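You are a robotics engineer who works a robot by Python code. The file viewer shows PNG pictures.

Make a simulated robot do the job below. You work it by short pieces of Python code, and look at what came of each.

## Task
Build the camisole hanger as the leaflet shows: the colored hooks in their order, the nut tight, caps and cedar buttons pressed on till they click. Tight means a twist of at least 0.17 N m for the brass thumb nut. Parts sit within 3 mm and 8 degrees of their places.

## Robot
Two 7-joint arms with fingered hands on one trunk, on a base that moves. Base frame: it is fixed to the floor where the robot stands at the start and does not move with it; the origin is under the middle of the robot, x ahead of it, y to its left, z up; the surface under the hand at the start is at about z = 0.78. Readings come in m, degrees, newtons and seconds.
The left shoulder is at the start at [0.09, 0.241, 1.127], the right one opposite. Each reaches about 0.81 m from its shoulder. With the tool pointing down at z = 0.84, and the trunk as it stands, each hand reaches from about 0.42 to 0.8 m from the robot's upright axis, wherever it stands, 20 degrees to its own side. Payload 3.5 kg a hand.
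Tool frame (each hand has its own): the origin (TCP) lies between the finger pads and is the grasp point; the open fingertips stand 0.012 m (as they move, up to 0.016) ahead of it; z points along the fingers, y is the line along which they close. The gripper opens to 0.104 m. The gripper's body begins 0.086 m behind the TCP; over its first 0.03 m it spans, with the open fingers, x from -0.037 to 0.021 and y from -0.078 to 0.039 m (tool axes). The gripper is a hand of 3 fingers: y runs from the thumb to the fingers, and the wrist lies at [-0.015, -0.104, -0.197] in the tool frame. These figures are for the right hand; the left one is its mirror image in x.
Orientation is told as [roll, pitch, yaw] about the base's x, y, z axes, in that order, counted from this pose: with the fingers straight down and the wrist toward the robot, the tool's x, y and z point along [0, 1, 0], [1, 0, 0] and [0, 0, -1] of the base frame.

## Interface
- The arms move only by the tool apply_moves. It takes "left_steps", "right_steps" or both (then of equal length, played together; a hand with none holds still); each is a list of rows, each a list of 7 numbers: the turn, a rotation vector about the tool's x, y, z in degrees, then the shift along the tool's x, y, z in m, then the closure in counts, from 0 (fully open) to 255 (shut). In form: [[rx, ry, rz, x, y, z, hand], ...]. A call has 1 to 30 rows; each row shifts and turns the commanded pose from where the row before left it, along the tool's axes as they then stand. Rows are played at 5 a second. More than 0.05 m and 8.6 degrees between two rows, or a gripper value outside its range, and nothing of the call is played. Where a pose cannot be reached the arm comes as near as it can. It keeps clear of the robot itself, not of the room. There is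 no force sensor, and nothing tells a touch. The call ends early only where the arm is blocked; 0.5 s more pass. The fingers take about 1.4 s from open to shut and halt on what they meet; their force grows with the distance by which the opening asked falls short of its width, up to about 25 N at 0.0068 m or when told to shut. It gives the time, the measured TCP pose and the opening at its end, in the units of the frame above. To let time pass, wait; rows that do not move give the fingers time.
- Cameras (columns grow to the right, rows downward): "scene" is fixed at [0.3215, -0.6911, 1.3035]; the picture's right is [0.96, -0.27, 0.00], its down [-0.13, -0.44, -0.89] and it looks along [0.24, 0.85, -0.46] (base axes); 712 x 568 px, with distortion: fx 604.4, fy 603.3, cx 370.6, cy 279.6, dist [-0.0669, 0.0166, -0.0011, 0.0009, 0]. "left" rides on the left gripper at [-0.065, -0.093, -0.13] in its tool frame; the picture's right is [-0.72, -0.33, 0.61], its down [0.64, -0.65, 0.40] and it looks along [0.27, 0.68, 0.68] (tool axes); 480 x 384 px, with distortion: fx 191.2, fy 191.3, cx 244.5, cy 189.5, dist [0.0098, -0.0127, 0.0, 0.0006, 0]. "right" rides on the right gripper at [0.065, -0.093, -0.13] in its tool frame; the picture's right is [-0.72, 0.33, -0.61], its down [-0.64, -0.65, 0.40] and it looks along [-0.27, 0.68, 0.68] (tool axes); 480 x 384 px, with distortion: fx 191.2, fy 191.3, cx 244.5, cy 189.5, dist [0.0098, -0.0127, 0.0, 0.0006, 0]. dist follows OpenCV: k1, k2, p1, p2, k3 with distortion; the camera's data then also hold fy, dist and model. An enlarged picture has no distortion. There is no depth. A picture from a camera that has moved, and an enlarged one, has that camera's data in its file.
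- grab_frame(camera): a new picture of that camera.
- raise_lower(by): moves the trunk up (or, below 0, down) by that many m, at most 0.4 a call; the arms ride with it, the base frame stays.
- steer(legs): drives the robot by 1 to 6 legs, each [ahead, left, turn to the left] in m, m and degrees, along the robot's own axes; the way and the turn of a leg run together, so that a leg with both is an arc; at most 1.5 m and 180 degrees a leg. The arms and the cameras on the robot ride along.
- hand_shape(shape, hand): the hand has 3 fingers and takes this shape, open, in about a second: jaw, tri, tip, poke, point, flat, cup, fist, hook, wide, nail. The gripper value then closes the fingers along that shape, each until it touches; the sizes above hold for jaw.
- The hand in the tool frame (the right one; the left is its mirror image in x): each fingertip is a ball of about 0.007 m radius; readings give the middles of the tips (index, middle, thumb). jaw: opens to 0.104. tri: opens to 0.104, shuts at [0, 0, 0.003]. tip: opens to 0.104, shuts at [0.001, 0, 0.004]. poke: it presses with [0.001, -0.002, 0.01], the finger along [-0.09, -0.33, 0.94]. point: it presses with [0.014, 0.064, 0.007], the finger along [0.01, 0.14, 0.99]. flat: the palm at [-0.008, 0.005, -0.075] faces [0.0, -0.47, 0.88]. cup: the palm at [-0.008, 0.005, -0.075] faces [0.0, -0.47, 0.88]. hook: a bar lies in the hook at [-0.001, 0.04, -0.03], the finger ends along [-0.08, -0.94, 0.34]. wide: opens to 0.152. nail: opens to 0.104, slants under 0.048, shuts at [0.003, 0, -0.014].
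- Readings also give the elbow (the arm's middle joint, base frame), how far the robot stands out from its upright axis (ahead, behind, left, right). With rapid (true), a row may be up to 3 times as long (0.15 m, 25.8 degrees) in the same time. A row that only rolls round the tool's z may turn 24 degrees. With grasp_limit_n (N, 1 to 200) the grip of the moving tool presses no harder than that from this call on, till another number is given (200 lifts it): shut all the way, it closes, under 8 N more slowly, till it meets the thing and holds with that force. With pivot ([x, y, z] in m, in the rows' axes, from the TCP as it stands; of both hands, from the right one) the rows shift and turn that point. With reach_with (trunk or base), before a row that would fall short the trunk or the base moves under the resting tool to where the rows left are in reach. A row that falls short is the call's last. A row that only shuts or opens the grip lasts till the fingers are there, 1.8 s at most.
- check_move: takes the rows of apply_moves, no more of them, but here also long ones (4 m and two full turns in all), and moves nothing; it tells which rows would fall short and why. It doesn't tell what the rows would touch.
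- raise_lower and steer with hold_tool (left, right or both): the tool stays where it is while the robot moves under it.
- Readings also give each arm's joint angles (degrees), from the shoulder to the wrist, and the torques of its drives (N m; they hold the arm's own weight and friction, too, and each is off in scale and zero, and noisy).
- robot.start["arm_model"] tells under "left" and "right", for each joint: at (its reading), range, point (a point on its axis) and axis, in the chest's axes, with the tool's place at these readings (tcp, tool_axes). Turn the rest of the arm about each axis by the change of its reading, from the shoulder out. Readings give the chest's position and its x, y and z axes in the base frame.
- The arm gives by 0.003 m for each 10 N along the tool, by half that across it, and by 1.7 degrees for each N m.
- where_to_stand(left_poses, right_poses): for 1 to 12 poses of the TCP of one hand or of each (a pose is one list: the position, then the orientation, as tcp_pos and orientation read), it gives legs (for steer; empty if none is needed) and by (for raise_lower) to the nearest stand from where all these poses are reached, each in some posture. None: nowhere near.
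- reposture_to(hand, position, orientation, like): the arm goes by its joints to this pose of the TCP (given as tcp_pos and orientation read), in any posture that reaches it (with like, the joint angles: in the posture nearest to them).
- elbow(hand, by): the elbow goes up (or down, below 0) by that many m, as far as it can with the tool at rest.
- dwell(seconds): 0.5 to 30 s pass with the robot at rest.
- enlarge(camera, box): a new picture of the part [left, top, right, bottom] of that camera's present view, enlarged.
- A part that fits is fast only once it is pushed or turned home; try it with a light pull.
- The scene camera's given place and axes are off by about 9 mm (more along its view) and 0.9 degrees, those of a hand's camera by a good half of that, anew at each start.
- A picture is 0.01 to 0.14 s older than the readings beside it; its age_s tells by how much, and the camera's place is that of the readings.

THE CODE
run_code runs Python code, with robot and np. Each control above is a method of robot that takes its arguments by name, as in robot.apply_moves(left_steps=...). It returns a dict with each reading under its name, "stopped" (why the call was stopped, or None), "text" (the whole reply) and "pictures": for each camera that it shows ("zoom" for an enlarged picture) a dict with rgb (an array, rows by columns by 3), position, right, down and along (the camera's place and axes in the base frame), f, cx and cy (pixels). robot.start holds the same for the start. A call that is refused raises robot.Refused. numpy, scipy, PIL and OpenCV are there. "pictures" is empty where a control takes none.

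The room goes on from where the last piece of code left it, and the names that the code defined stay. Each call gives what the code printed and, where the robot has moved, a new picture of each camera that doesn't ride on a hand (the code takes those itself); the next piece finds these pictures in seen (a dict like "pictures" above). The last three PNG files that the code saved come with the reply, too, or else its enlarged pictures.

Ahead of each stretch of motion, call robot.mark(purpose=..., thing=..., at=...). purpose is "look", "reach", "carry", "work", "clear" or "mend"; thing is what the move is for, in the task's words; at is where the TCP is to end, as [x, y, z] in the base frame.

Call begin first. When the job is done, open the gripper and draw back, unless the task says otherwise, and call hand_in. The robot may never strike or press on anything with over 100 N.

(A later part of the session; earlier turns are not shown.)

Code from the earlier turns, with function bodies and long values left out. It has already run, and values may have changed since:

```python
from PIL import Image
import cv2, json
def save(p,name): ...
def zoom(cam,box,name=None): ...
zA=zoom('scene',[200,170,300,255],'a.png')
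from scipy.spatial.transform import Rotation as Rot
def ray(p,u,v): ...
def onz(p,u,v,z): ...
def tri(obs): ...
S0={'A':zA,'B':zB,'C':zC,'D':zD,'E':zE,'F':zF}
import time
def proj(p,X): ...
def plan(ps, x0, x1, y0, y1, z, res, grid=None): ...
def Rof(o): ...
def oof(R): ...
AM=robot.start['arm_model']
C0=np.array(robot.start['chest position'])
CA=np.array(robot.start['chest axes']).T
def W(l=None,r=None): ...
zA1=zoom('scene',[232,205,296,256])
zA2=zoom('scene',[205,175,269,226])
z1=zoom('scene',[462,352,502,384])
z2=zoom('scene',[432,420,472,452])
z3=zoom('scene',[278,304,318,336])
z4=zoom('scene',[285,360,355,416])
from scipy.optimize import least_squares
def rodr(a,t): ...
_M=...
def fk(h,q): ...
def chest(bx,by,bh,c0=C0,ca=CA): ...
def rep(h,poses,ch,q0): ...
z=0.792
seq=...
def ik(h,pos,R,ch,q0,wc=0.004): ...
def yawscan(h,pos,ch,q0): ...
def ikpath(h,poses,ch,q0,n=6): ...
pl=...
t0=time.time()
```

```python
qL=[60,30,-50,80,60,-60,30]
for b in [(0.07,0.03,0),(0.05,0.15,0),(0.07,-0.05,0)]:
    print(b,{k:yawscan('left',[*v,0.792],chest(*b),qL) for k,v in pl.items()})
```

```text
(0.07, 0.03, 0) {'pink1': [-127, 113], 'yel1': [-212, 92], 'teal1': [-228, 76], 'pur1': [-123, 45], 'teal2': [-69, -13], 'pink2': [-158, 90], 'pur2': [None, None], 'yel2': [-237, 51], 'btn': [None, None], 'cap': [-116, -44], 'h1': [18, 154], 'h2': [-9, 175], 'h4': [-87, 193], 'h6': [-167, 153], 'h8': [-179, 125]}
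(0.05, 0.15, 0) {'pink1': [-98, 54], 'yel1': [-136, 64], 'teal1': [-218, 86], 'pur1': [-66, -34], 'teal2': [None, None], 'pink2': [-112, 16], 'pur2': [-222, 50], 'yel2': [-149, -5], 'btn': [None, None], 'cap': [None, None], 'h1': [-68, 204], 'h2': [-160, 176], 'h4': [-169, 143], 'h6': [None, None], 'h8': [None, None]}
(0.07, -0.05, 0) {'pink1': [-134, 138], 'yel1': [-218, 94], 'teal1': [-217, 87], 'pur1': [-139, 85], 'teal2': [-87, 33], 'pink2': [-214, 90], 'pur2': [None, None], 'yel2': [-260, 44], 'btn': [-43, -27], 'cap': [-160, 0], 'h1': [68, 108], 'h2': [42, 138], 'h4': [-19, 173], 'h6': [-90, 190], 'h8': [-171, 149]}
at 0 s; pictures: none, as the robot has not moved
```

```python
PICS={}
ST=dict(robot.start)
def snap(name,cam,box=None):
    if box is None: p=robot.grab_frame(camera=cam)['pictures'][cam]
    else: p=robot.enlarge(camera=cam,box=[int(round(b)) for b in box])['pictures']['zoom']
    p=dict(p);p['cam']=cam;p['st']={k:ST[k] for k in ST if k.startswith(('left_','right_'))};PICS[name]=p;return p
for k,v in S0.items():
    v=dict(v);v['cam']={'E':'left','F':'right'}.get(k,'scene');PICS['s0'+k]=v
for k,v in dict(A1=zA1,A2=zA2,nut=z1,cap=z2,btn=z3,yel=z4).items():
    v=dict(v);v['cam']='scene';PICS['s0'+k]=v
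def mosaic(ims,name,cols=2):
    ims=[np.asarray(i['rgb'] if isinstance(i,dict) else i).astype(np.uint8) for i in ims]
    H=max(i.shape[0] for i in ims);Wd=max(i.shape[1] for i in ims);rows=(len(ims)+cols-1)//cols
    out=np.zeros((H*rows,Wd*min(cols,len(ims)),3),np.uint8)
    for k,i in enumerate(ims): out[(k//cols)*H:(k//cols)*H+i.shape[0],(k%cols)*Wd:(k%cols)*Wd+i.shape[1]]=i
    Image.fromarray(out).save(name)
a=[snap('r0a','right',[70,160,190,256]),snap('r0b','right',[10,240,130,336]),snap('r0c','right',[150,190,270,286]),snap('r0d','right',[120,270,240,366])]
mosaic(a,'a.png')
a=[snap('l0a','left',[330,70,450,166]),snap('l0b','left',[380,0,480,80]),snap('l0c','left',[230,235,330,315]),snap('l0d','left',[180,304,280,384])]
mosaic(a,'b.png')
a=[snap('l0e','left',[190,150,270,214]),snap('r0e','right',[230,145,310,209]),snap('l0f','left',[230,255,310,319]),snap('r0f','right',[180,255,260,319])]
mosaic(a,'c.png')
```

```text
at 0 s; pictures: a.png, b.png, c.png
```

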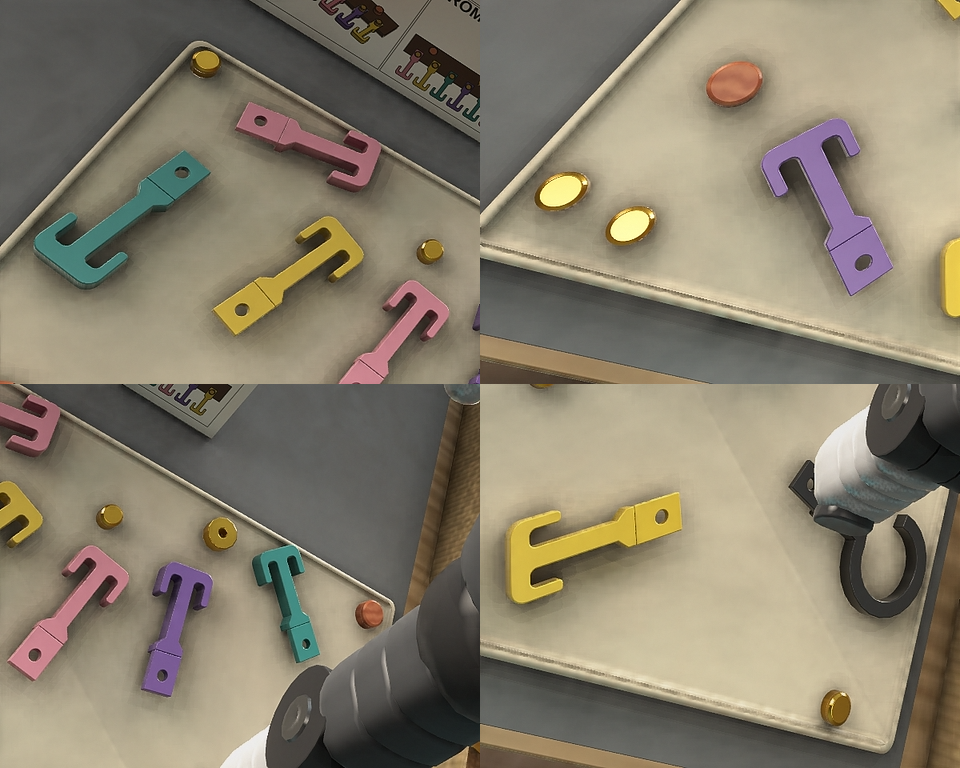

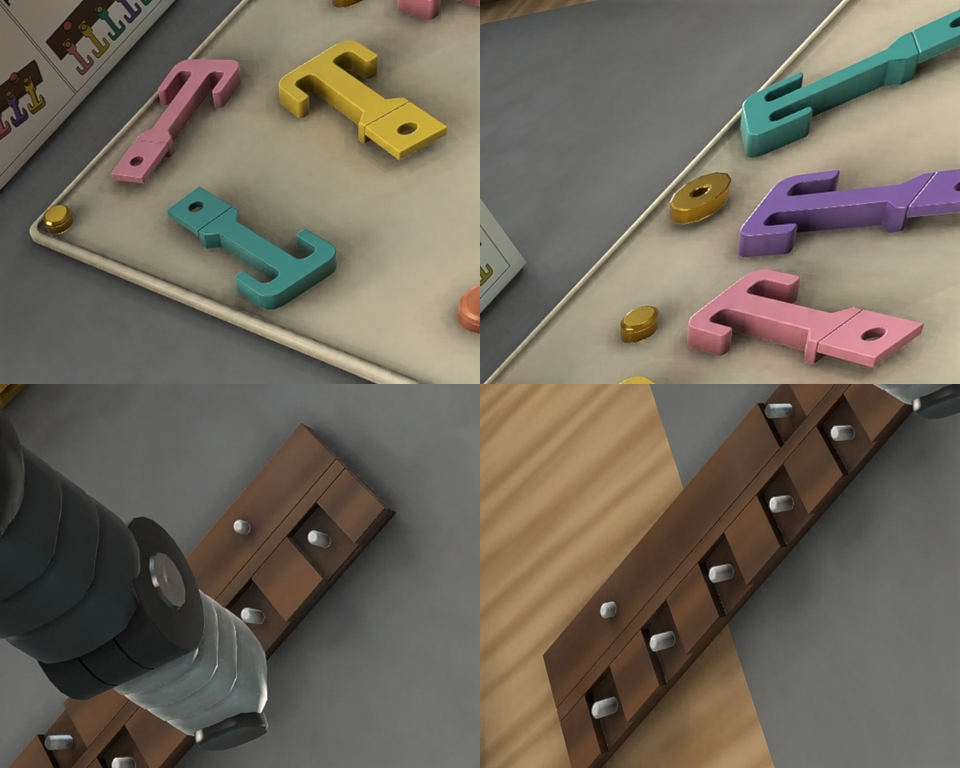

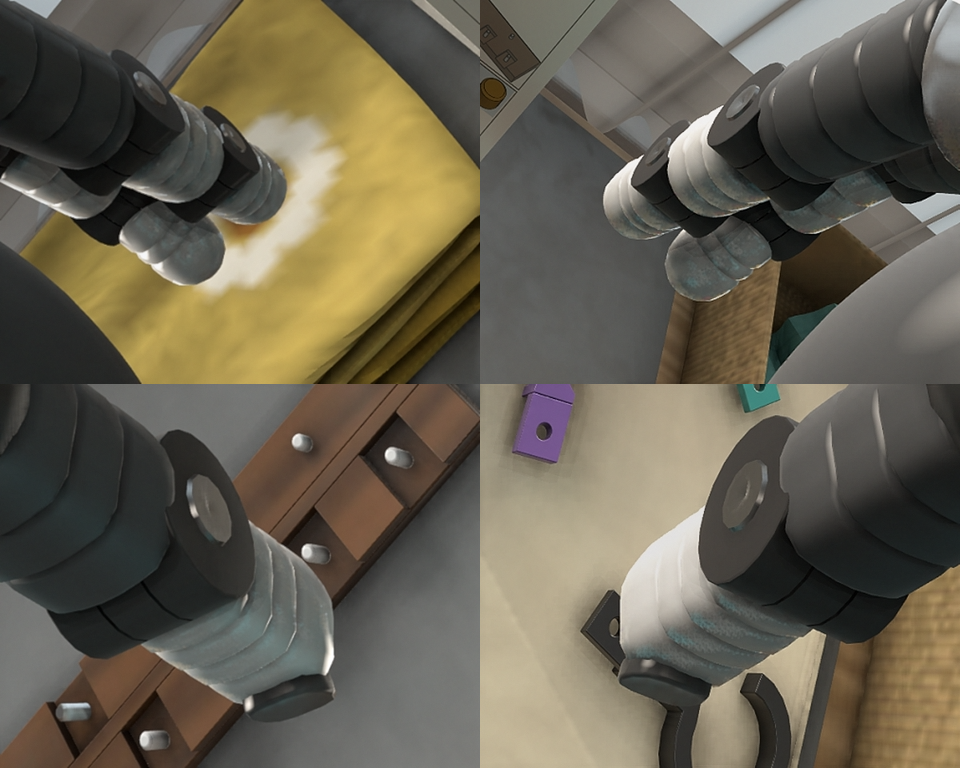

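```python
from scipy.spatial.transform import Slerp
CMD={h:[np.array(ST[h+'_tcp_pos']),Rof([0,0,0]),0.0] for h in('left','right')}
def upd(r):
    for k,v in r.items():
        if k not in('pictures','text'): ST[k]=v
    if r.get('stopped'): print('STOPPED:',r['stopped'])
    return r
def show(h):
    p=np.array(ST[h+'_tcp_pos']);print(h,'t=%.1f'%ST['clock'],p,ST[h+'_orientation'],'w',ST[h+'_grip_width'],'| minus cmd mm',np.round((p-CMD[h][0])*1000,1),'cmd ori',np.round(oof(CMD[h][1]),1),'\n   q',ST[h+'_joint angles'],'elbow',ST[h+'_elbow'],'\n   tips',ST[h+'_fingertips'],'tq',ST[h+'_joint torques'])
def cnt(w): return float(np.clip(255*(1-w/0.104),0,255))
def P6(h):
    return np.r_[CMD[h][0],oof(CMD[h][1])]
def dense(p0,wps,blend):
    # polyline in (x,y,z,roll,pitch,yaw) with rounded corners
    pts=[np.array(p0,float)]+[np.array(w,float) for w in wps];out=[pts[0]]
    for i in range(1,len(pts)):
        if i<len(pts)-1:
            la=np.linalg.norm(pts[i][:3]-pts[i-1][:3])+1e-9;lb=np.linalg.norm(pts[i+1][:3]-pts[i][:3])+1e-9
            a=pts[i]+(pts[i-1]-pts[i])*min(0.5,blend/la);b=pts[i]+(pts[i+1]-pts[i])*min(0.5,blend/lb)
            s0=out[-1];out+=[s0+(a-s0)*t for t in np.linspace(0,1,40)[1:]]
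            out+=[(1-t)**2*a+2*t*(1-t)*pts[i]+t*t*b for t in np.linspace(0,1,30)[1:]]
        else:
            s0=out[-1];out+=[s0+(pts[i]-s0)*t for t in np.linspace(0,1,40)[1:]]
    return np.array(out)
def traj(h,wps,step=0.045,astep=8.0,n=None,blend=0.06,ease=True):
    p0=P6(h);p0[5]+=360*np.round((YAW[h]-p0[5])/360)
    D=dense(p0,wps,blend);d=np.diff(D,axis=0)
    c=np.r_[0,np.cumsum(np.maximum(np.linalg.norm(d[:,:3],axis=1)/step,np.linalg.norm(d[:,3:],axis=1)/astep)+1e-12)]
    k=0
    while True:
        k+=1;m=n or k
        v=np.minimum(1,np.minimum(np.arange(1,m+1),np.arange(m,0,-1))/2.6) if ease else np.ones(m)
        if n or v.sum()>=c[-1]-1e-6: break
    s=np.cumsum(v)/v.sum()*c[-1]
    return np.stack([np.interp(s,c,D[:,j]) for j in range(6)],1)
YAW={'left':0.,'right':0.}
def torows(h,T,g):
    p,R,g0=CMD[h];rows=[]
    G=np.full(len(T),g0) if g is None else (np.linspace(g0,g,len(T)+1)[1:] if np.isscalar(g) else np.array(g,float))
    for w,gg in zip(T,G):
        Rn=Rof(w[3:]);rows.append([*map(float,Rot.from_matrix(R.T@Rn).as_rotvec(degrees=True)),*map(float,R.T@(w[:3]-p)),int(round(gg))]);p,R=w[:3],Rn
    return rows,[np.array(p),R,float(G[-1])],T[-1][5]
def go(left=None,right=None,gl=None,gr=None,check=False,quiet=False,lim=None,**kw):
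    W_={h:w for h,w in(('left',left),('right',right)) if w is not None}
    n=kw.pop('n',None) or max(len(traj(h,w,**kw)) for h,w in W_.items())
    RR={h:torows(h,traj(h,w,n=n,**kw),gl if h=='left' else gr) for h,w in W_.items()}
    return play(RR,check,quiet,lim)
def play(RR,check=False,quiet=False,lim=None):
    n=len(next(iter(RR.values()))[0])
    if check:
        print(n,'rows',robot.check_move(**{h+'_steps':v[0][:30] for h,v in RR.items()})['text']);return
    for i in range(0,n,30):
        ex={'grasp_limit_n':lim} if lim else {}
        r=upd(robot.apply_moves(**{h+'_steps':v[0][i:i+30] for h,v in RR.items()},**ex))
        if r.get('stopped'): print(r['text']);break
    for h,v in RR.items(): CMD[h]=v[1];YAW[h]=v[2]
    if not quiet:
        for h in RR: show(h)
    return r
robot.mark(purpose='reach',thing='brass thumb nut (left hand) and big hook (right hand)',at=[0.672,-0.045,0.80])
r=upd(robot.hand_shape(shape='tri',hand='left'));print(r['text'])
go(left=[[0.55,0.22,0.95,0,0,-20]],right=[[0.47,-0.14,0.97,0,0,-6]],gl=cnt(0.07),gr=cnt(0.06),check=True)
go(left=[[0.55,0.22,0.95,0,0,-20],[0.672,-0.045,0.85,0,0,-35],[0.672,-0.045,0.795,0,0,-35]],right=[[0.47,-0.14,0.97,0,0,-6],[0.503,-0.17,0.85,0,0,-12],[0.503,-0.17,0.795,0,0,-12]],gl=cnt(0.07),gr=cnt(0.06),check=True)
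```

```text
clock: 0.9
left_tcp_pos: [0.3665, 0.443, 1.0931]
left_orientation: [0.0, 0.1, 0.0]
left_grip_width: 0.1021
left_shape: tri
left_fingertips: [[-0.0082, 0.0578, 0.0029], [0.0086, 0.0588, 0.0038], [-0.0001, -0.0588, 0.0014]]
left_joint angles: [9.0, 75.4, 52.8, 124.5, 87.6, -106.7, 23.6]
left_joint torques: [3.53, 10.88, 3.86, -1.17, -0.23, 0.65, -0.03]
left_elbow: [0.1036, 0.5392, 1.0748]
right_tcp_pos: [0.4735, 0.037, 1.1888]
right_orientation: [0.1, 0.0, 0.0]
right_grip_width: 0.1035
right_shape: jaw
right_fingertips: [[0.0063, 0.0585, 0.0035], [-0.0114, 0.0592, 0.0041], [0.0002, -0.0593, 0.002]]
right_joint angles: [122.2, 1.1, -62.2, 86.4, 70.3, -115.2, 76.8]
right_joint torques: [11.24, 3.45, 5.08, -2.6, 0.0, 0.26, 0.08]
right_elbow: [0.365, -0.2194, 1.2465]
trunk travel left (down, up): [-0.225, 0.529]
robot x, y, heading: [-0.0021, -0.0027, -0.3]
stands out: [0.549, 0.24, 0.604, 0.305]
chest position: [0.071, -0.0003, 1.1314]
chest axes: [[0.9807, 0.0, -0.1953], [0.0, 1.0, 0.0], [0.1953, 0.0, 0.9807]]
9 rows every row is in reach
left fingertips at the last pose, as now bent (base frame): [[0.602, 0.192, 0.946], [0.609, 0.208, 0.945], [0.495, 0.24, 0.947]]
right fingertips at the last pose, as now bent (base frame): [[0.528, -0.14, 0.967], [0.527, -0.157, 0.966], [0.411, -0.134, 0.968]]
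17 rows left hand would fall short: row 12, 13, 14, 15, 16, 17 (row 12: joint 1, 2 at its end (1 is at the shoulder); short by 0.038 m and 2.0 degrees; another posture of the arm reaches the last pose; with reach_with the robot looks for a place from which the rows are in reach)
left fingertips at the last pose, as now bent (base frame): [[0.715, -0.085, 0.791], [0.726, -0.072, 0.79], [0.624, -0.011, 0.792]]
right fingertips at the last pose, as now bent (base frame): [[0.561, -0.176, 0.792], [0.558, -0.193, 0.791], [0.445, -0.158, 0.793]]
at 1 s; pictures: scene
```

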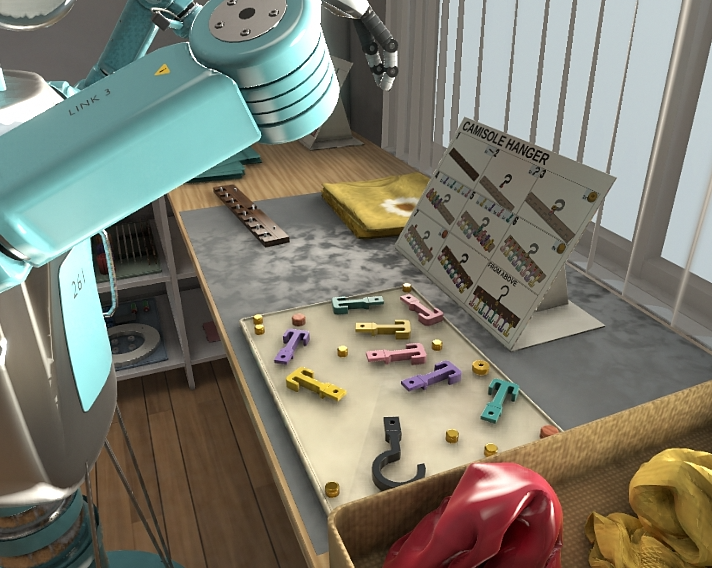

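```python
def chnow(): return np.array(ST['chest position']),np.array(ST['chest axes']).T
tgt=[0.52,0.22,0.94,0,0,-15]
q,e,m,el=ik('left',tgt[:3],Rof(tgt[3:]),chnow(),qL);print(q,e,m,el)
q1=np.array(ST['left_joint angles']);c,ca=chnow()
for s in np.linspace(0,1,7):
    x,Rt,P,A=fk('left',q1+(q-q1)*s);print(c+ca@x,np.round(oof(ca@Rt)),c+ca@P[3])
rep('left',[[0.672,-0.045,0.85,0,0,-35],[0.672,-0.045,0.795,0,0,-35]],chnow(),q)
qlike=q
print(tri([(PICS['s0D'],76,570),(PICS['s0F'],424,385)]))
b1=snap('sb','scene',[320,380,712,568]);b2=snap('rb','right',[200,170,360,384]);mosaic([b1,b2],'a.png')
```

```text
[ 77.743   57.5221 -59.6982 121.7222  58.6985 -78.2855  44.3889] 5.090975770069088e-05 22.27778103096942 [0.2641 0.4813 1.0678]
[0.3675 0.4425 1.0928] [-0.  0.  0.] [0.1058 0.5378 1.0729]
[0.4032 0.4202 1.0618] [-4.  1.  0.] [0.1262 0.5326 1.0565]
[0.4378 0.3872 1.0331] [-7.  1. -1.] [0.1514 0.5253 1.0448]
[0.4685 0.3458 1.0076] [-8.  1. -3.] [0.1798 0.516  1.0393]
[0.4929 0.3001 0.9847] [-7.  1. -7.] [0.2094 0.5052 1.0412]
[0.5098 0.256  0.9627] [ -4.   0. -11.] [0.2382 0.4934 1.0507]
[0.52 0.22 0.94] [ -0.   0. -15.] [0.2641 0.4813 1.0678]
[  0.672  -0.045   0.85    0.      0.    -35.   ] [ 87.  -0. -77.  48.  62. -54.  14.] err 0.000 marg 23 [0.38 0.21 1.06]
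[  0.672  -0.045   0.795   0.      0.    -35.   ] [ 82.  -3. -77.  41.  60. -47.  11.] err 0.000 marg 20 [0.37 0.2  1.03]
(array([ 0.3781, -0.2915,  0.8355]), [0.014605669960819828, 0.014605669960820016])
at 1 s; pictures: a.png
```

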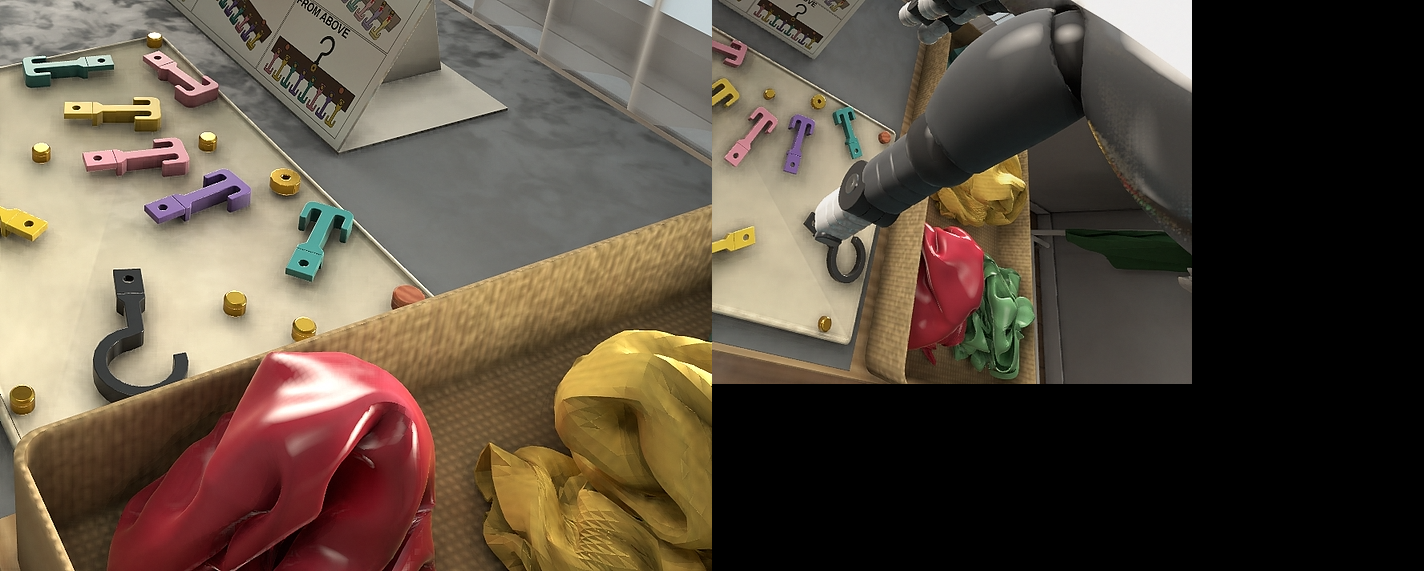

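```python
robot.mark(purpose='reach',thing='big hook',at=[0.503,-0.17,0.795])
go(right=[[0.485,-0.14,0.93,0,0,-8]],gr=cnt(0.06))
robot.mark(purpose='reach',thing='brass thumb nut',at=[0.672,-0.045,0.797])
r=upd(robot.reposture_to(hand='left',position=tgt[:3],orientation=tgt[3:],like=[float(v) for v in qlike]))
CMD['left']=[np.array(tgt[:3]),Rof(tgt[3:]),0.];YAW['left']=tgt[5];show('left');print(ST['chest position'],ST['robot x, y, heading'])
mosaic([snap('l1','left'),snap('r1','right')],'a.png')
```

```text
right t=3.2 [ 0.4849 -0.1406  0.9293] [0.1, -0.1, -7.8] w 0.0598 | minus cmd mm [-0.1 -0.6 -0.7] cmd ori [ 0.  0. -8.] 
   q [105.3, 41.1, -95.3, 127.9, 54.0, -89.5, 96.0] elbow [0.334, -0.4189, 1.1443] 
   tips [[0.0055, 0.0375, 0.0046], [-0.011, 0.0369, 0.0044], [0.0004, -0.0346, 0.0032]] tq [11.0, 1.1, 5.9, -2.12, 0.01, 0.01, 0.08]
left t=6.7 [0.5203 0.2203 0.9399] [-0.4, 0.1, -14.9] w 0.1021 | minus cmd mm [ 0.3  0.3 -0.1] cmd ori [  0.   0. -15.] 
   q [76.2, 56.7, -57.5, 121.3, 58.6, -79.5, 43.8] elbow [0.2669, 0.4804, 1.0621] 
   tips [[-0.0082, 0.0578, 0.0029], [0.0086, 0.0588, 0.0038], [-0.0001, -0.0588, 0.0014]] tq [10.42, 1.91, 5.33, 0.7, -0.39, 0.49, -0.03]
[0.0699, -0.0001, 1.131] [-0.0021, -0.0027, -0.3]
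at 7 s; pictures: scene, a.png
```

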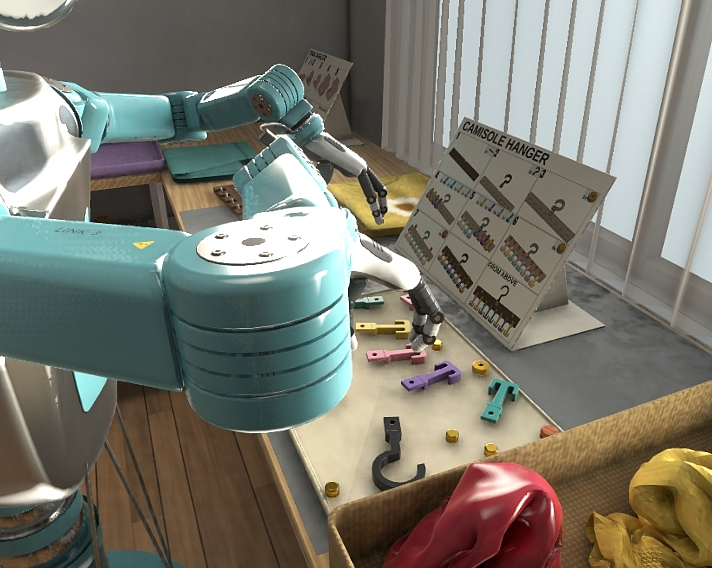

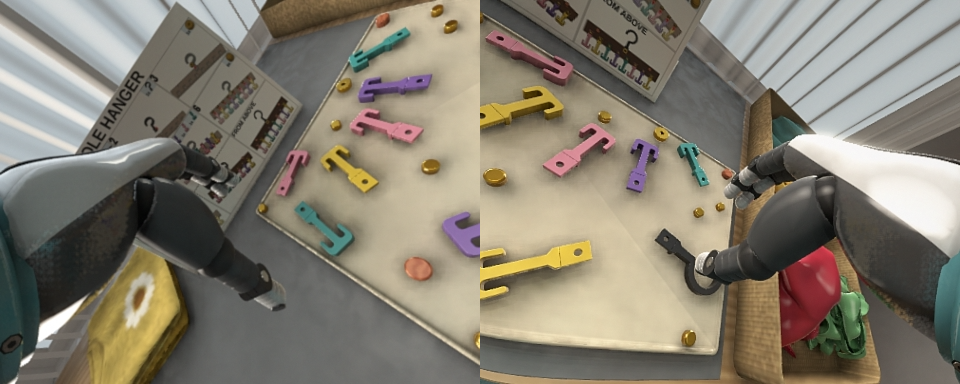

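```python
from scipy import ndimage as ndi
CAL={c:np.zeros(6) for c in('scene','left','right')}
def cal(p,c6=None):
    c6=CAL[p['cam']] if c6 is None else c6
    R=np.array([p['right'],p['down'],p['along']],float).T;U,_,Vt=np.linalg.svd(R);R=U@Vt
    R2=R@Rot.from_rotvec(c6[3:]).as_matrix();q=dict(p);q['position']=np.array(p['position'])+R@c6[:3]
    q['right'],q['down'],q['along']=R2.T;return q
def patch(p,X,half,res,ang=0):
    n=int(round(half/res));g=np.arange(-n,n+1)*res;ca,sa=np.cos(np.radians(ang)),np.sin(np.radians(ang))
    a=-g[:,None]+0*g[None,:];b=-g[None,:]+0*g[:,None]
    G=np.stack([X[0]+a*ca-b*sa,X[1]+a*sa+b*ca,X[2]+0*a],-1);uv=proj(p,G).astype(np.float32)
    return cv2.remap(np.asarray(p['rgb']).astype(np.uint8),uv[...,0],uv[...,1],cv2.INTER_CUBIC),G
def findcircle(p,X,r,search=0.008,res=0.0001,sig=1.5):
    im,G=patch(p,X,r+search+0.001,res);f=im.astype(np.float32)
    gx=np.stack([ndi.gaussian_filter(f[...,c],sig,order=(0,1)) for c in range(3)],-1);gy=np.stack([ndi.gaussian_filter(f[...,c],sig,order=(1,0)) for c in range(3)],-1)
    n=im.shape[0]//2;s=int(search/res);acc=np.zeros((2*s+1,2*s+1))
    for t in np.linspace(0,2*np.pi,64,endpoint=False):
        dx,dy=int(round(r/res*np.cos(t))),int(round(r/res*np.sin(t)));sl=(slice(n-s+dy,n+s+dy+1),slice(n-s+dx,n+s+dx+1))
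        gr=np.linalg.norm(gx[sl]*np.cos(t)+gy[sl]*np.sin(t),axis=-1);gt=np.linalg.norm(-gx[sl]*np.sin(t)+gy[sl]*np.cos(t),axis=-1)
        acc+=np.sqrt(np.maximum(gr-gt,0))
    acc=ndi.gaussian_filter(acc,1);i,j=np.unravel_index(acc.argmax(),acc.shape);i+=n-s;j+=n-s
    v=im.copy()
    for t in np.linspace(0,2*np.pi,24,endpoint=False): cv2.circle(v,(int(round(j+r/res*np.cos(t))),int(round(i+r/res*np.sin(t)))),1,(255,0,0),-1)
    m=int((r+0.003)/res);v=cv2.copyMakeBorder(v,m,m,m,m,0)[i:i+2*m,j:j+2*m]
    return G[i,j],acc.max()/64,cv2.resize(v,(120,120),interpolation=cv2.INTER_AREA)
PT={'teal1':[0.581,0.1815],'pink1':[0.636,0.1715],'yel1':[0.5345,0.1035],'pink2':[0.531,0.0215],'pur1':[0.561,-0.058],'teal2':[0.637,-0.1485],'pur2':[0.3995,0.0525],'yel2':[0.4555,-0.0495],'big':[0.5095,-0.130],'nut':[0.6705,-0.0467],
'c1':[0.376,0.178],'c2':[0.376,0.146],'c3':[0.648,0.217],'c4':[0.489,0.049],'c5':[0.632,0.026],'c6':[0.574,-0.1705],'c7':[0.610,-0.205],'c8':[0.413,-0.214],'b1':[0.441,0.159],'b2':[0.692,-0.2]}
PT={k:np.array([*v,0.796]) for k,v in PT.items()}
def rad(k): return 0.006 if k[0]=='c' else 0.009 if k in('b1','b2') else 0.0042 if k=='nut' else 0.0036
FULL={}
def zoomat(name,cam,X,half=None,full=None):
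    full=full or cal(snap('_f',cam));u,v=proj(full,X);H,Wd=full['rgb'].shape[:2]
    if not(5<u<Wd-5 and 5<v<H-5) or (np.array(X)-full['position'])@full['along']<0.02: return None
    hw=half or Wd/12;hh=hw*0.8;u=np.clip(u,hw,Wd-hw);v=np.clip(v,hh,H-hh)
    return snap(name,cam,[u-hw,v-hh,u+hw,v+hh])
DET={}
def detect(tag,cam,keys,search=0.008,out='a.png'):
    full=cal(snap(tag,cam));tiles=[]
    for k in keys:
        p=zoomat(tag+'_'+k,cam,PT[k],full=full)
        if p is None: continue
        pc=cal(p);X,sc_,v=findcircle(pc,PT[k],rad(k),search);DET[(tag,k)]=(p,proj(pc,X));cv2.putText(v,k+' %.1f'%sc_,(2,10),0,0.4,(0,0,255),1);tiles.append(v)
        print(k,np.round((X-PT[k])[:2]*1000,1),end='; ')
    print();mosaic(tiles,out,cols=8)
detect('l1','left',['teal1','pink1','yel1','pink2','pur1','teal2','nut','c3','c4','c5','c6','c7','b1','b2'],0.011,'a.png')
detect('r1','right',['pink1','pink2','pur1','teal2','yel2','big','nut','c4','c5','c6','c7','c8','b2'],0.011,'b.png')
def detect_old(tag,pairs,search,out):
    tiles=[]
    for nm,ks in pairs:
        for k in ks:
            p=PICS[nm];pc=cal(p);X,sc_,v=findcircle(pc,PT[k],rad(k),search,sig=2.5);DET[(tag or nm,k)]=(p,proj(pc,X));cv2.putText(v,k+' %.1f'%sc_,(2,10),0,0.4,(0,0,255),1);tiles.append(v)
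            print(nm,k,np.round((X-PT[k])[:2]*1000,1),end='; ')
    print();return tiles
t=detect_old('s0',[('s0B',['teal1','yel1','pur2','yel2','c1','c2','c4','b1','pink2']),('s0C',['pink1','pur1','teal2','c3','c5','nut']),('s0D',['big','c6','c8'])],0.004,None)
t+=detect_old('r0',[('r0a',['teal1','pink1','yel1','c3','c5']),('r0b',['c1','c2','b1','pur2']),('r0c',['pink2','pur1','teal2','nut','b2']),('r0d',['yel2','c8'])],0.014,None)
t+=detect_old('l0',[('l0a',['teal1','pink1','yel1','c3']),('l0b',['pink2','nut','c5'])],0.016,None)
mosaic(t,'c.png',cols=9)
```

```text
teal1 [-8.1 -6.7]; pink1 [-6.6 -5.2]; yel1 [-7.5 -9.4]; pink2 [ -5.8 -10.9]; pur1 [ -2.9 -10.9]; teal2 [10.4  5.9]; nut [ 1.5 -7.6]; c3 [-8.2 -0.3]; c4 [-7.2 -4.7]; c5 [-2.8 -2.3]; c6 [ 3.1 -6. ]; c7 [ 3.9 -8.8]; b1 [-10.9  -7.6]; b2 [ 7.2 -7.9]; 
pink1 [0.2 9.7]; pink2 [-4.4 -2. ]; pur1 [-1.2 -3.8]; teal2 [ 4.8 -5.5]; yel2 [-6.6 -6. ]; big [-2.6 -7.6]; nut [ 5.6 -0.3]; c4 [-7.   1.4]; c5 [0.4 4.9]; c6 [ 3.3 -1.7]; c7 [ 4.1 -4.8]; c8 [-2.6 -6.8]; b2 [10.9 -2.8]; 
s0B teal1 [0.  0.1]; s0B yel1 [-0.1 -0.1]; s0B pur2 [-0.3 -0.1]; s0B yel2 [-0.3  0.3]; s0B c1 [0.2 0.7]; s0B c2 [-0.8  0.8]; s0B c4 [-0.3  0.5]; s0B b1 [0. 1.]; s0B pink2 [-0.5 -0.4]; s0C pink1 [-0.1  0.2]; s0C pur1 [-0.3  0.1]; s0C teal2 [ 0.  -0.1]; s0C c3 [ 0.6 -0.3]; s0C c5 [-0.3  0.3]; s0C nut [0.2 0. ]; s0D big [-0.1 -0.1]; s0D c6 [1.1 1.8]; s0D c8 [0.3 1.1]; 
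r0a teal1 [-5.3  1.8]; r0a pink1 [-3.9  3.2]; r0a yel1 [-5.  -0.4]; r0a c3 [-4.2  7.5]; r0a c5 [-2.   6.5]; r0b c1 [-9.1  0.4]; r0b c2 [-9.5  0. ]; r0b b1 [-8.1  1. ]; r0b pur2 [-6.8 -3.7]; r0c pink2 [-3.9 -1.5]; r0c pur1 [-1.5 -0.7]; r0c teal2 [2.1 0.4]; r0c nut [1.6 2.2]; r0c b2 [5.6 5. ]; r0d yel2 [-3.7 -2.8]; r0d c8 [0.7 0.5]; 
l0a teal1 [-7.1 -9. ]; l0a pink1 [-6.  -7.2]; l0a yel1 [ -5.6 -11.2]; l0a c3 [-8.3 -0.7]; l0b pink2 [ -3.7 -12.4]; l0b nut [ 2.2 -7.4]; l0b c5 [-2.2 -2.6];
at 7 s; pictures: a.png, b.png, c.png
```

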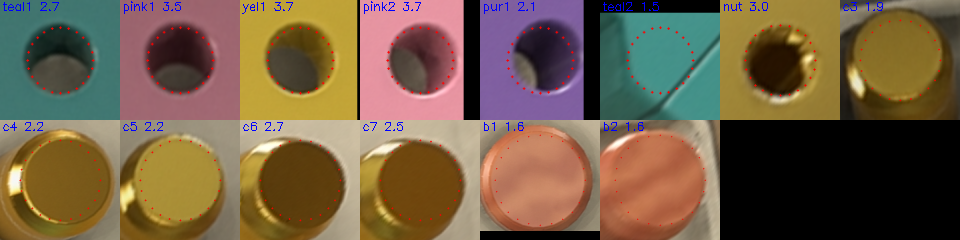

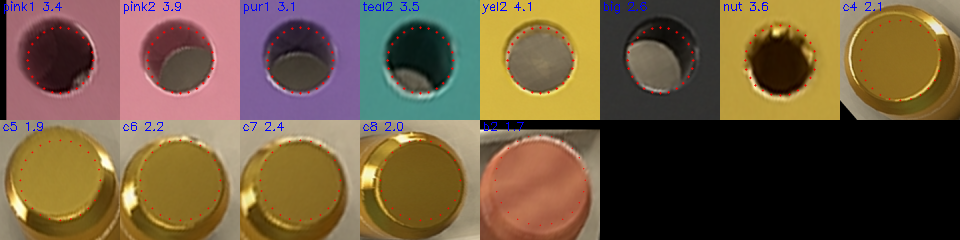

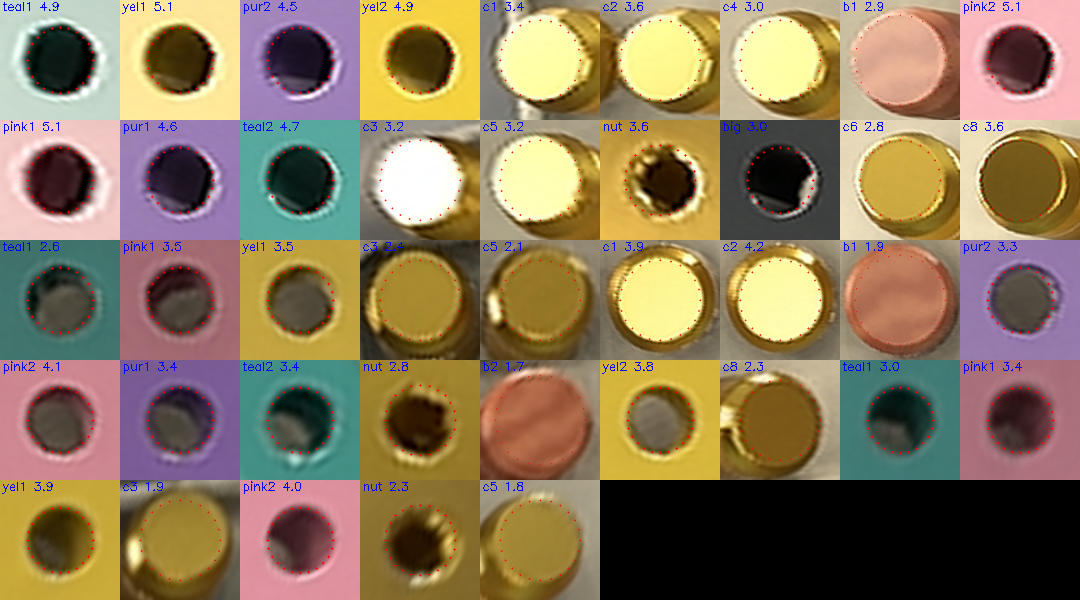

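```python
DET.pop(('l1','teal2'))
def grp(k): return 'cap' if k[0]=='c' else 'btn' if k in('b1','b2') else 'nut' if k=='nut' else 'pin' if k[0] in 'pq' and k[1].isdigit() else 'stud' if k=='stud' else 'top' if k[0]=='k' else 'hook'
ZG={'cap':0.795,'btn':0.795,'nut':0.796,'hook':0.797,'pin':0.801,'stud':0.805,'top':0.794}
VOFF={}
def bundle(verbose=True,extra=None):
    keys=sorted({k for _,k in DET});views=sorted({t for (t,_),(p,_u) in DET.items() if p['cam']!='scene'});gs=sorted({grp(k) for k in keys});cams=['scene','left','right']
    x0=np.r_[np.concatenate([CAL[c] for c in cams]),np.concatenate([PT[k][:2] for k in keys]),[ZG[g] for g in gs],np.zeros(6*len(views))]
    O=[]
    for (t,k),(p,uv) in DET.items():
        R=np.array([p['right'],p['down'],p['along']],float).T;U,_,Vt=np.linalg.svd(R);R=U@Vt;o,d=ray(p,*uv)
        O.append((cams.index(p['cam']),views.index(t) if t in views else -1,keys.index(k),gs.index(grp(k)),o,R,R.T@d))
    ci,vi,ki,gi=[np.array([o[j] for o in O]) for j in range(4)];oo=np.array([o[4] for o in O]);RR=np.array([o[5] for o in O]);dd=np.array([o[6] for o in O]);dd/=np.linalg.norm(dd,axis=1)[:,None]
    nk=len(keys);ng=len(gs);wk=np.array([1.0 if grp(k) in('hook','stud') else 1.6 for _,k in DET])
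    def un(x): return x[:18].reshape(3,6),x[18:18+2*nk].reshape(-1,2),x[18+2*nk:18+2*nk+ng],np.vstack([x[18+2*nk+ng:].reshape(-1,6),np.zeros(6)])
    def geo(x):
        C,XY,Z,V=un(x);o=oo+np.einsum('nij,nj->ni',RR,C[ci,:3])+V[vi,:3]
        d=Rot.from_rotvec(V[vi,3:]).apply(np.einsum('nij,nj->ni',RR,Rot.from_rotvec(C[ci,3:]).apply(dd)))
        w=np.c_[XY[ki],Z[gi]]-o;L=(w*d).sum(1);return w-d*L[:,None],L
    def f(x):
        C,XY,Z,V=un(x);e,L=geo(x);s=(0.00012+0.0004*L*np.where(ci==0,0.3,1))*wk
        return np.r_[(e/s[:,None]).ravel(),C[0,:3]/0.008,C[0,3:]/0.012,C[1:,:3].ravel()/0.004,C[1:,3:].ravel()/0.007,V[:-1,:3].ravel()/0.0005,V[:-1,3:].ravel()/0.0015,extra(C,dict(zip(gs,Z))) if extra else []]
    s=least_squares(f,x0,loss='soft_l1',f_scale=2,x_scale=0.001);C,XY,Z,V=un(s.x);sd=un(np.sqrt(np.diag(np.linalg.inv(s.jac.T@s.jac))))
    for i,c in enumerate(cams):
        CAL[c]=C[i].copy()
        if verbose: print(c,np.round(C[i,:3]*1000,1),np.round(np.degrees(C[i,3:]),2),'sd',np.round(sd[0][i,:3]*1000,1),np.round(np.degrees(sd[0][i,3:]),2))
    for g,zv,sv in zip(gs,Z,sd[2]):
        ZG[g]=zv
        if verbose: print(g,round(zv,4),'sd',round(sv*1000,1),end='; ')
    for k,xy in zip(keys,XY): PT[k]=np.r_[xy,ZG[grp(k)]]
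    for t,v in zip(views,V): VOFF[t]=v.copy()
    e,L=geo(s.x);en=np.linalg.norm(e,axis=1)*1000
    print('\nrms mm',np.sqrt((en**2).mean()).round(2),'worst',[(list(DET)[i],en[i].round(1)) for i in np.argsort(-en)[:5]])
    if verbose: print({t:(np.round(v[:3]*1000,1).tolist(),np.round(np.degrees(v[3:]),2).tolist()) for t,v in zip(views,V)})
bundle()
def rad(k): return 0.0064 if k[0]=='c' else 0.0095 if k in('b1','b2') else 0.0042 if k=='nut' else 0.0037
def redetect(search=0.0025):
    tiles=[]
    for (t,k),(p,uv) in list(DET.items()):
        if grp(k) in('pin','stud','top'): continue
        pc=cal(p);X,sc_,v=findcircle(pc,PT[k],rad(k),search,sig=1.5 if t[1]!='0' else 2.5);DET[(t,k)]=(p,proj(pc,X));cv2.putText(v,t+k,(2,10),0,0.4,(0,0,255),1);tiles.append(v)
    mosaic(tiles,'a.png',cols=11)
redetect();bundle()
for k in PT: print(k,PT[k],end='; ')
```

```text
scene [  1.5  -5.6 -11. ] [-0.28 -0.82 -0.67] sd [3.6 3.1 3.4] [0.07 0.22 0.12]
left [ 1.8  0.2 -2.1] [0.1  0.1  0.34] sd [2.7 2.8 2.8] [0.19 0.16 0.16]
right [-2.8  0.4  1. ] [-0.82  0.25 -0.57] sd [2.8 2.6 2.6] [0.16 0.18 0.19]
btn 0.8017 sd 3.0; cap 0.8001 sd 3.0; hook 0.8027 sd 3.0; nut 0.8023 sd 3.0; 
rms mm 0.28 worst [(('r0', 'c5'), np.float64(0.8)), (('l0', 'c3'), np.float64(0.8)), (('r0', 'c3'), np.float64(0.6)), (('r1', 'b2'), np.float64(0.5)), (('l0', 'nut'), np.float64(0.5))]
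{'l0': ([0.2, 0.0, 0.0], [0.04, -0.06, -0.05]), 'l1': ([-0.2, 0.0, 0.0], [-0.02, 0.08, 0.03]), 'r0': ([-0.2, -0.3, 0.1], [-0.07, 0.0, -0.02]), 'r1': ([0.3, 0.3, -0.2], [0.04, 0.01, 0.01])}
scene [  1.1  -6.5 -10.2] [-0.29 -0.76 -0.71] sd [3.6 3.1 3.4] [0.07 0.22 0.12]
left [ 1.8  0.4 -1.6] [0.24 0.06 0.3 ] sd [2.7 2.8 2.8] [0.19 0.15 0.16]
right [-2.7  0.   0.9] [-0.76  0.32 -0.61] sd [2.8 2.6 2.6] [0.16 0.18 0.19]
btn 0.8023 sd 3.0; cap 0.8013 sd 3.0; hook 0.8038 sd 3.0; nut 0.8034 sd 3.0; 
rms mm 0.17 worst [(('l0', 'nut'), np.float64(0.5)), (('r0', 'b2'), np.float64(0.4)), (('l0', 'c3'), np.float64(0.3)), (('s0', 'c8'), np.float64(0.3)), (('r1', 'c6'), np.float64(0.3))]
{'l0': ([0.1, 0.0, 0.0], [0.02, -0.05, -0.04]), 'l1': ([-0.2, 0.0, -0.0], [-0.01, 0.05, 0.02]), 'r0': ([-0.2, -0.3, 0.1], [-0.07, 0.02, -0.03]), 'r1': ([0.2, 0.3, -0.1], [0.03, -0.01, 0.03])}
teal1 [0.566  0.1735 0.8038]; pink1 [0.6209 0.165  0.8038]; yel1 [0.521  0.0954 0.8038]; pink2 [0.5188 0.014  0.8038]; pur1 [ 0.5506 -0.0636  0.8038]; teal2 [ 0.6289 -0.1521  0.8038]; pur2 [0.3872 0.0422 0.8038]; yel2 [ 0.4449 -0.0573  0.8038]; big [ 0.5006 -0.1366  0.8038]; nut [ 0.6608 -0.0498  0.8034]; c1 [0.3624 0.1701 0.8013]; c2 [0.3619 0.1384 0.8013]; c3 [0.6339 0.2143 0.8013]; c4 [0.4772 0.045  0.8013]; c5 [0.6214 0.0255 0.8013]; c6 [ 0.5685 -0.1708  0.8013]; c7 [ 0.6042 -0.2071  0.8013]; c8 [ 0.4065 -0.2189  0.8013]; b1 [0.4275 0.152  0.8023]; b2 [ 0.6876 -0.1997  0.8023];
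at 7 s; pictures: a.png
```

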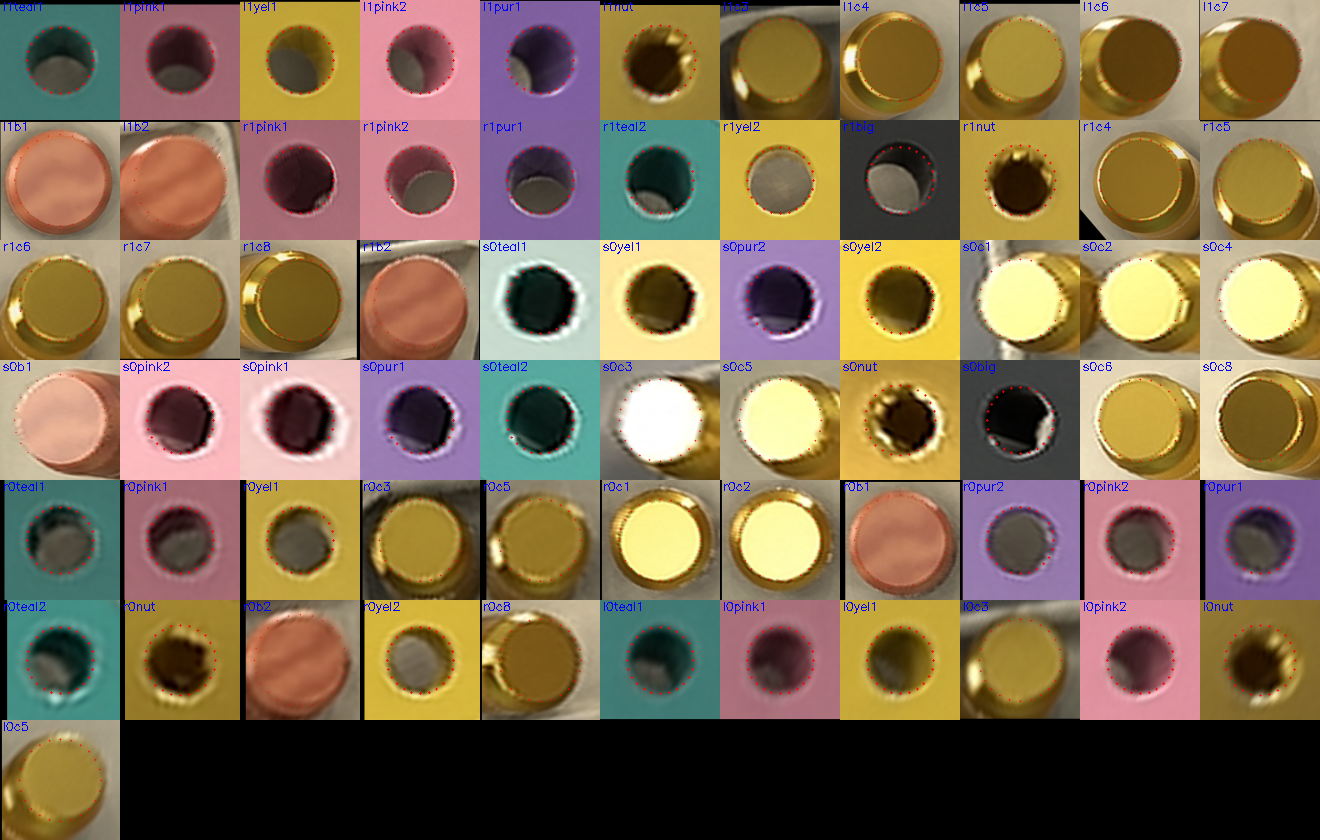

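```python
def tool(h,st=None):
    st=st or ST;return np.array(st[h+'_tcp_pos']),Rof(st[h+'_orientation'])
def tipsW(h,st=None):
    st=st or ST;p,R=tool(h,st);return p+np.array(st[h+'_fingertips'])@R.T
def drawball(im,p,X,r=0.007,col=(255,0,0)):
    d=X-p['position'];L=np.linalg.norm(d);d=d/L;a=np.cross(d,[0,0,1.]);a/=np.linalg.norm(a);b=np.cross(d,a);rr=r/np.sqrt(1-(r/L)**2)
    for t in np.linspace(0,2*np.pi,40,endpoint=False):
        u=proj(p,X+rr*(np.cos(t)*a+np.sin(t)*b));cv2.circle(im,(int(round(u[0])),int(round(u[1]))),1,col,-1)
def tipview(name,cam,h,idx,half=None):
    T=tipsW(h);p=zoomat(name,cam,T[idx].mean(0),half);pc=cal(p);im=np.asarray(p['rgb']).astype(np.uint8).copy()
    for X in T: drawball(im,pc,X)
    return im
mosaic([tipview('tl1','left','left',[0,1],25),tipview('tl2','left','left',[2],32),tipview('tr1','right','right',[0,1],25),tipview('tr2','right','right',[2],32)],'a.png')
mosaic([tipview('ts1','scene','left',[0,1],25),tipview('ts2','scene','right',[0,1],30),tipview('ts3','scene','right',[2],30)],'b.png')
```

```text
at 7 s; pictures: a.png, b.png
```

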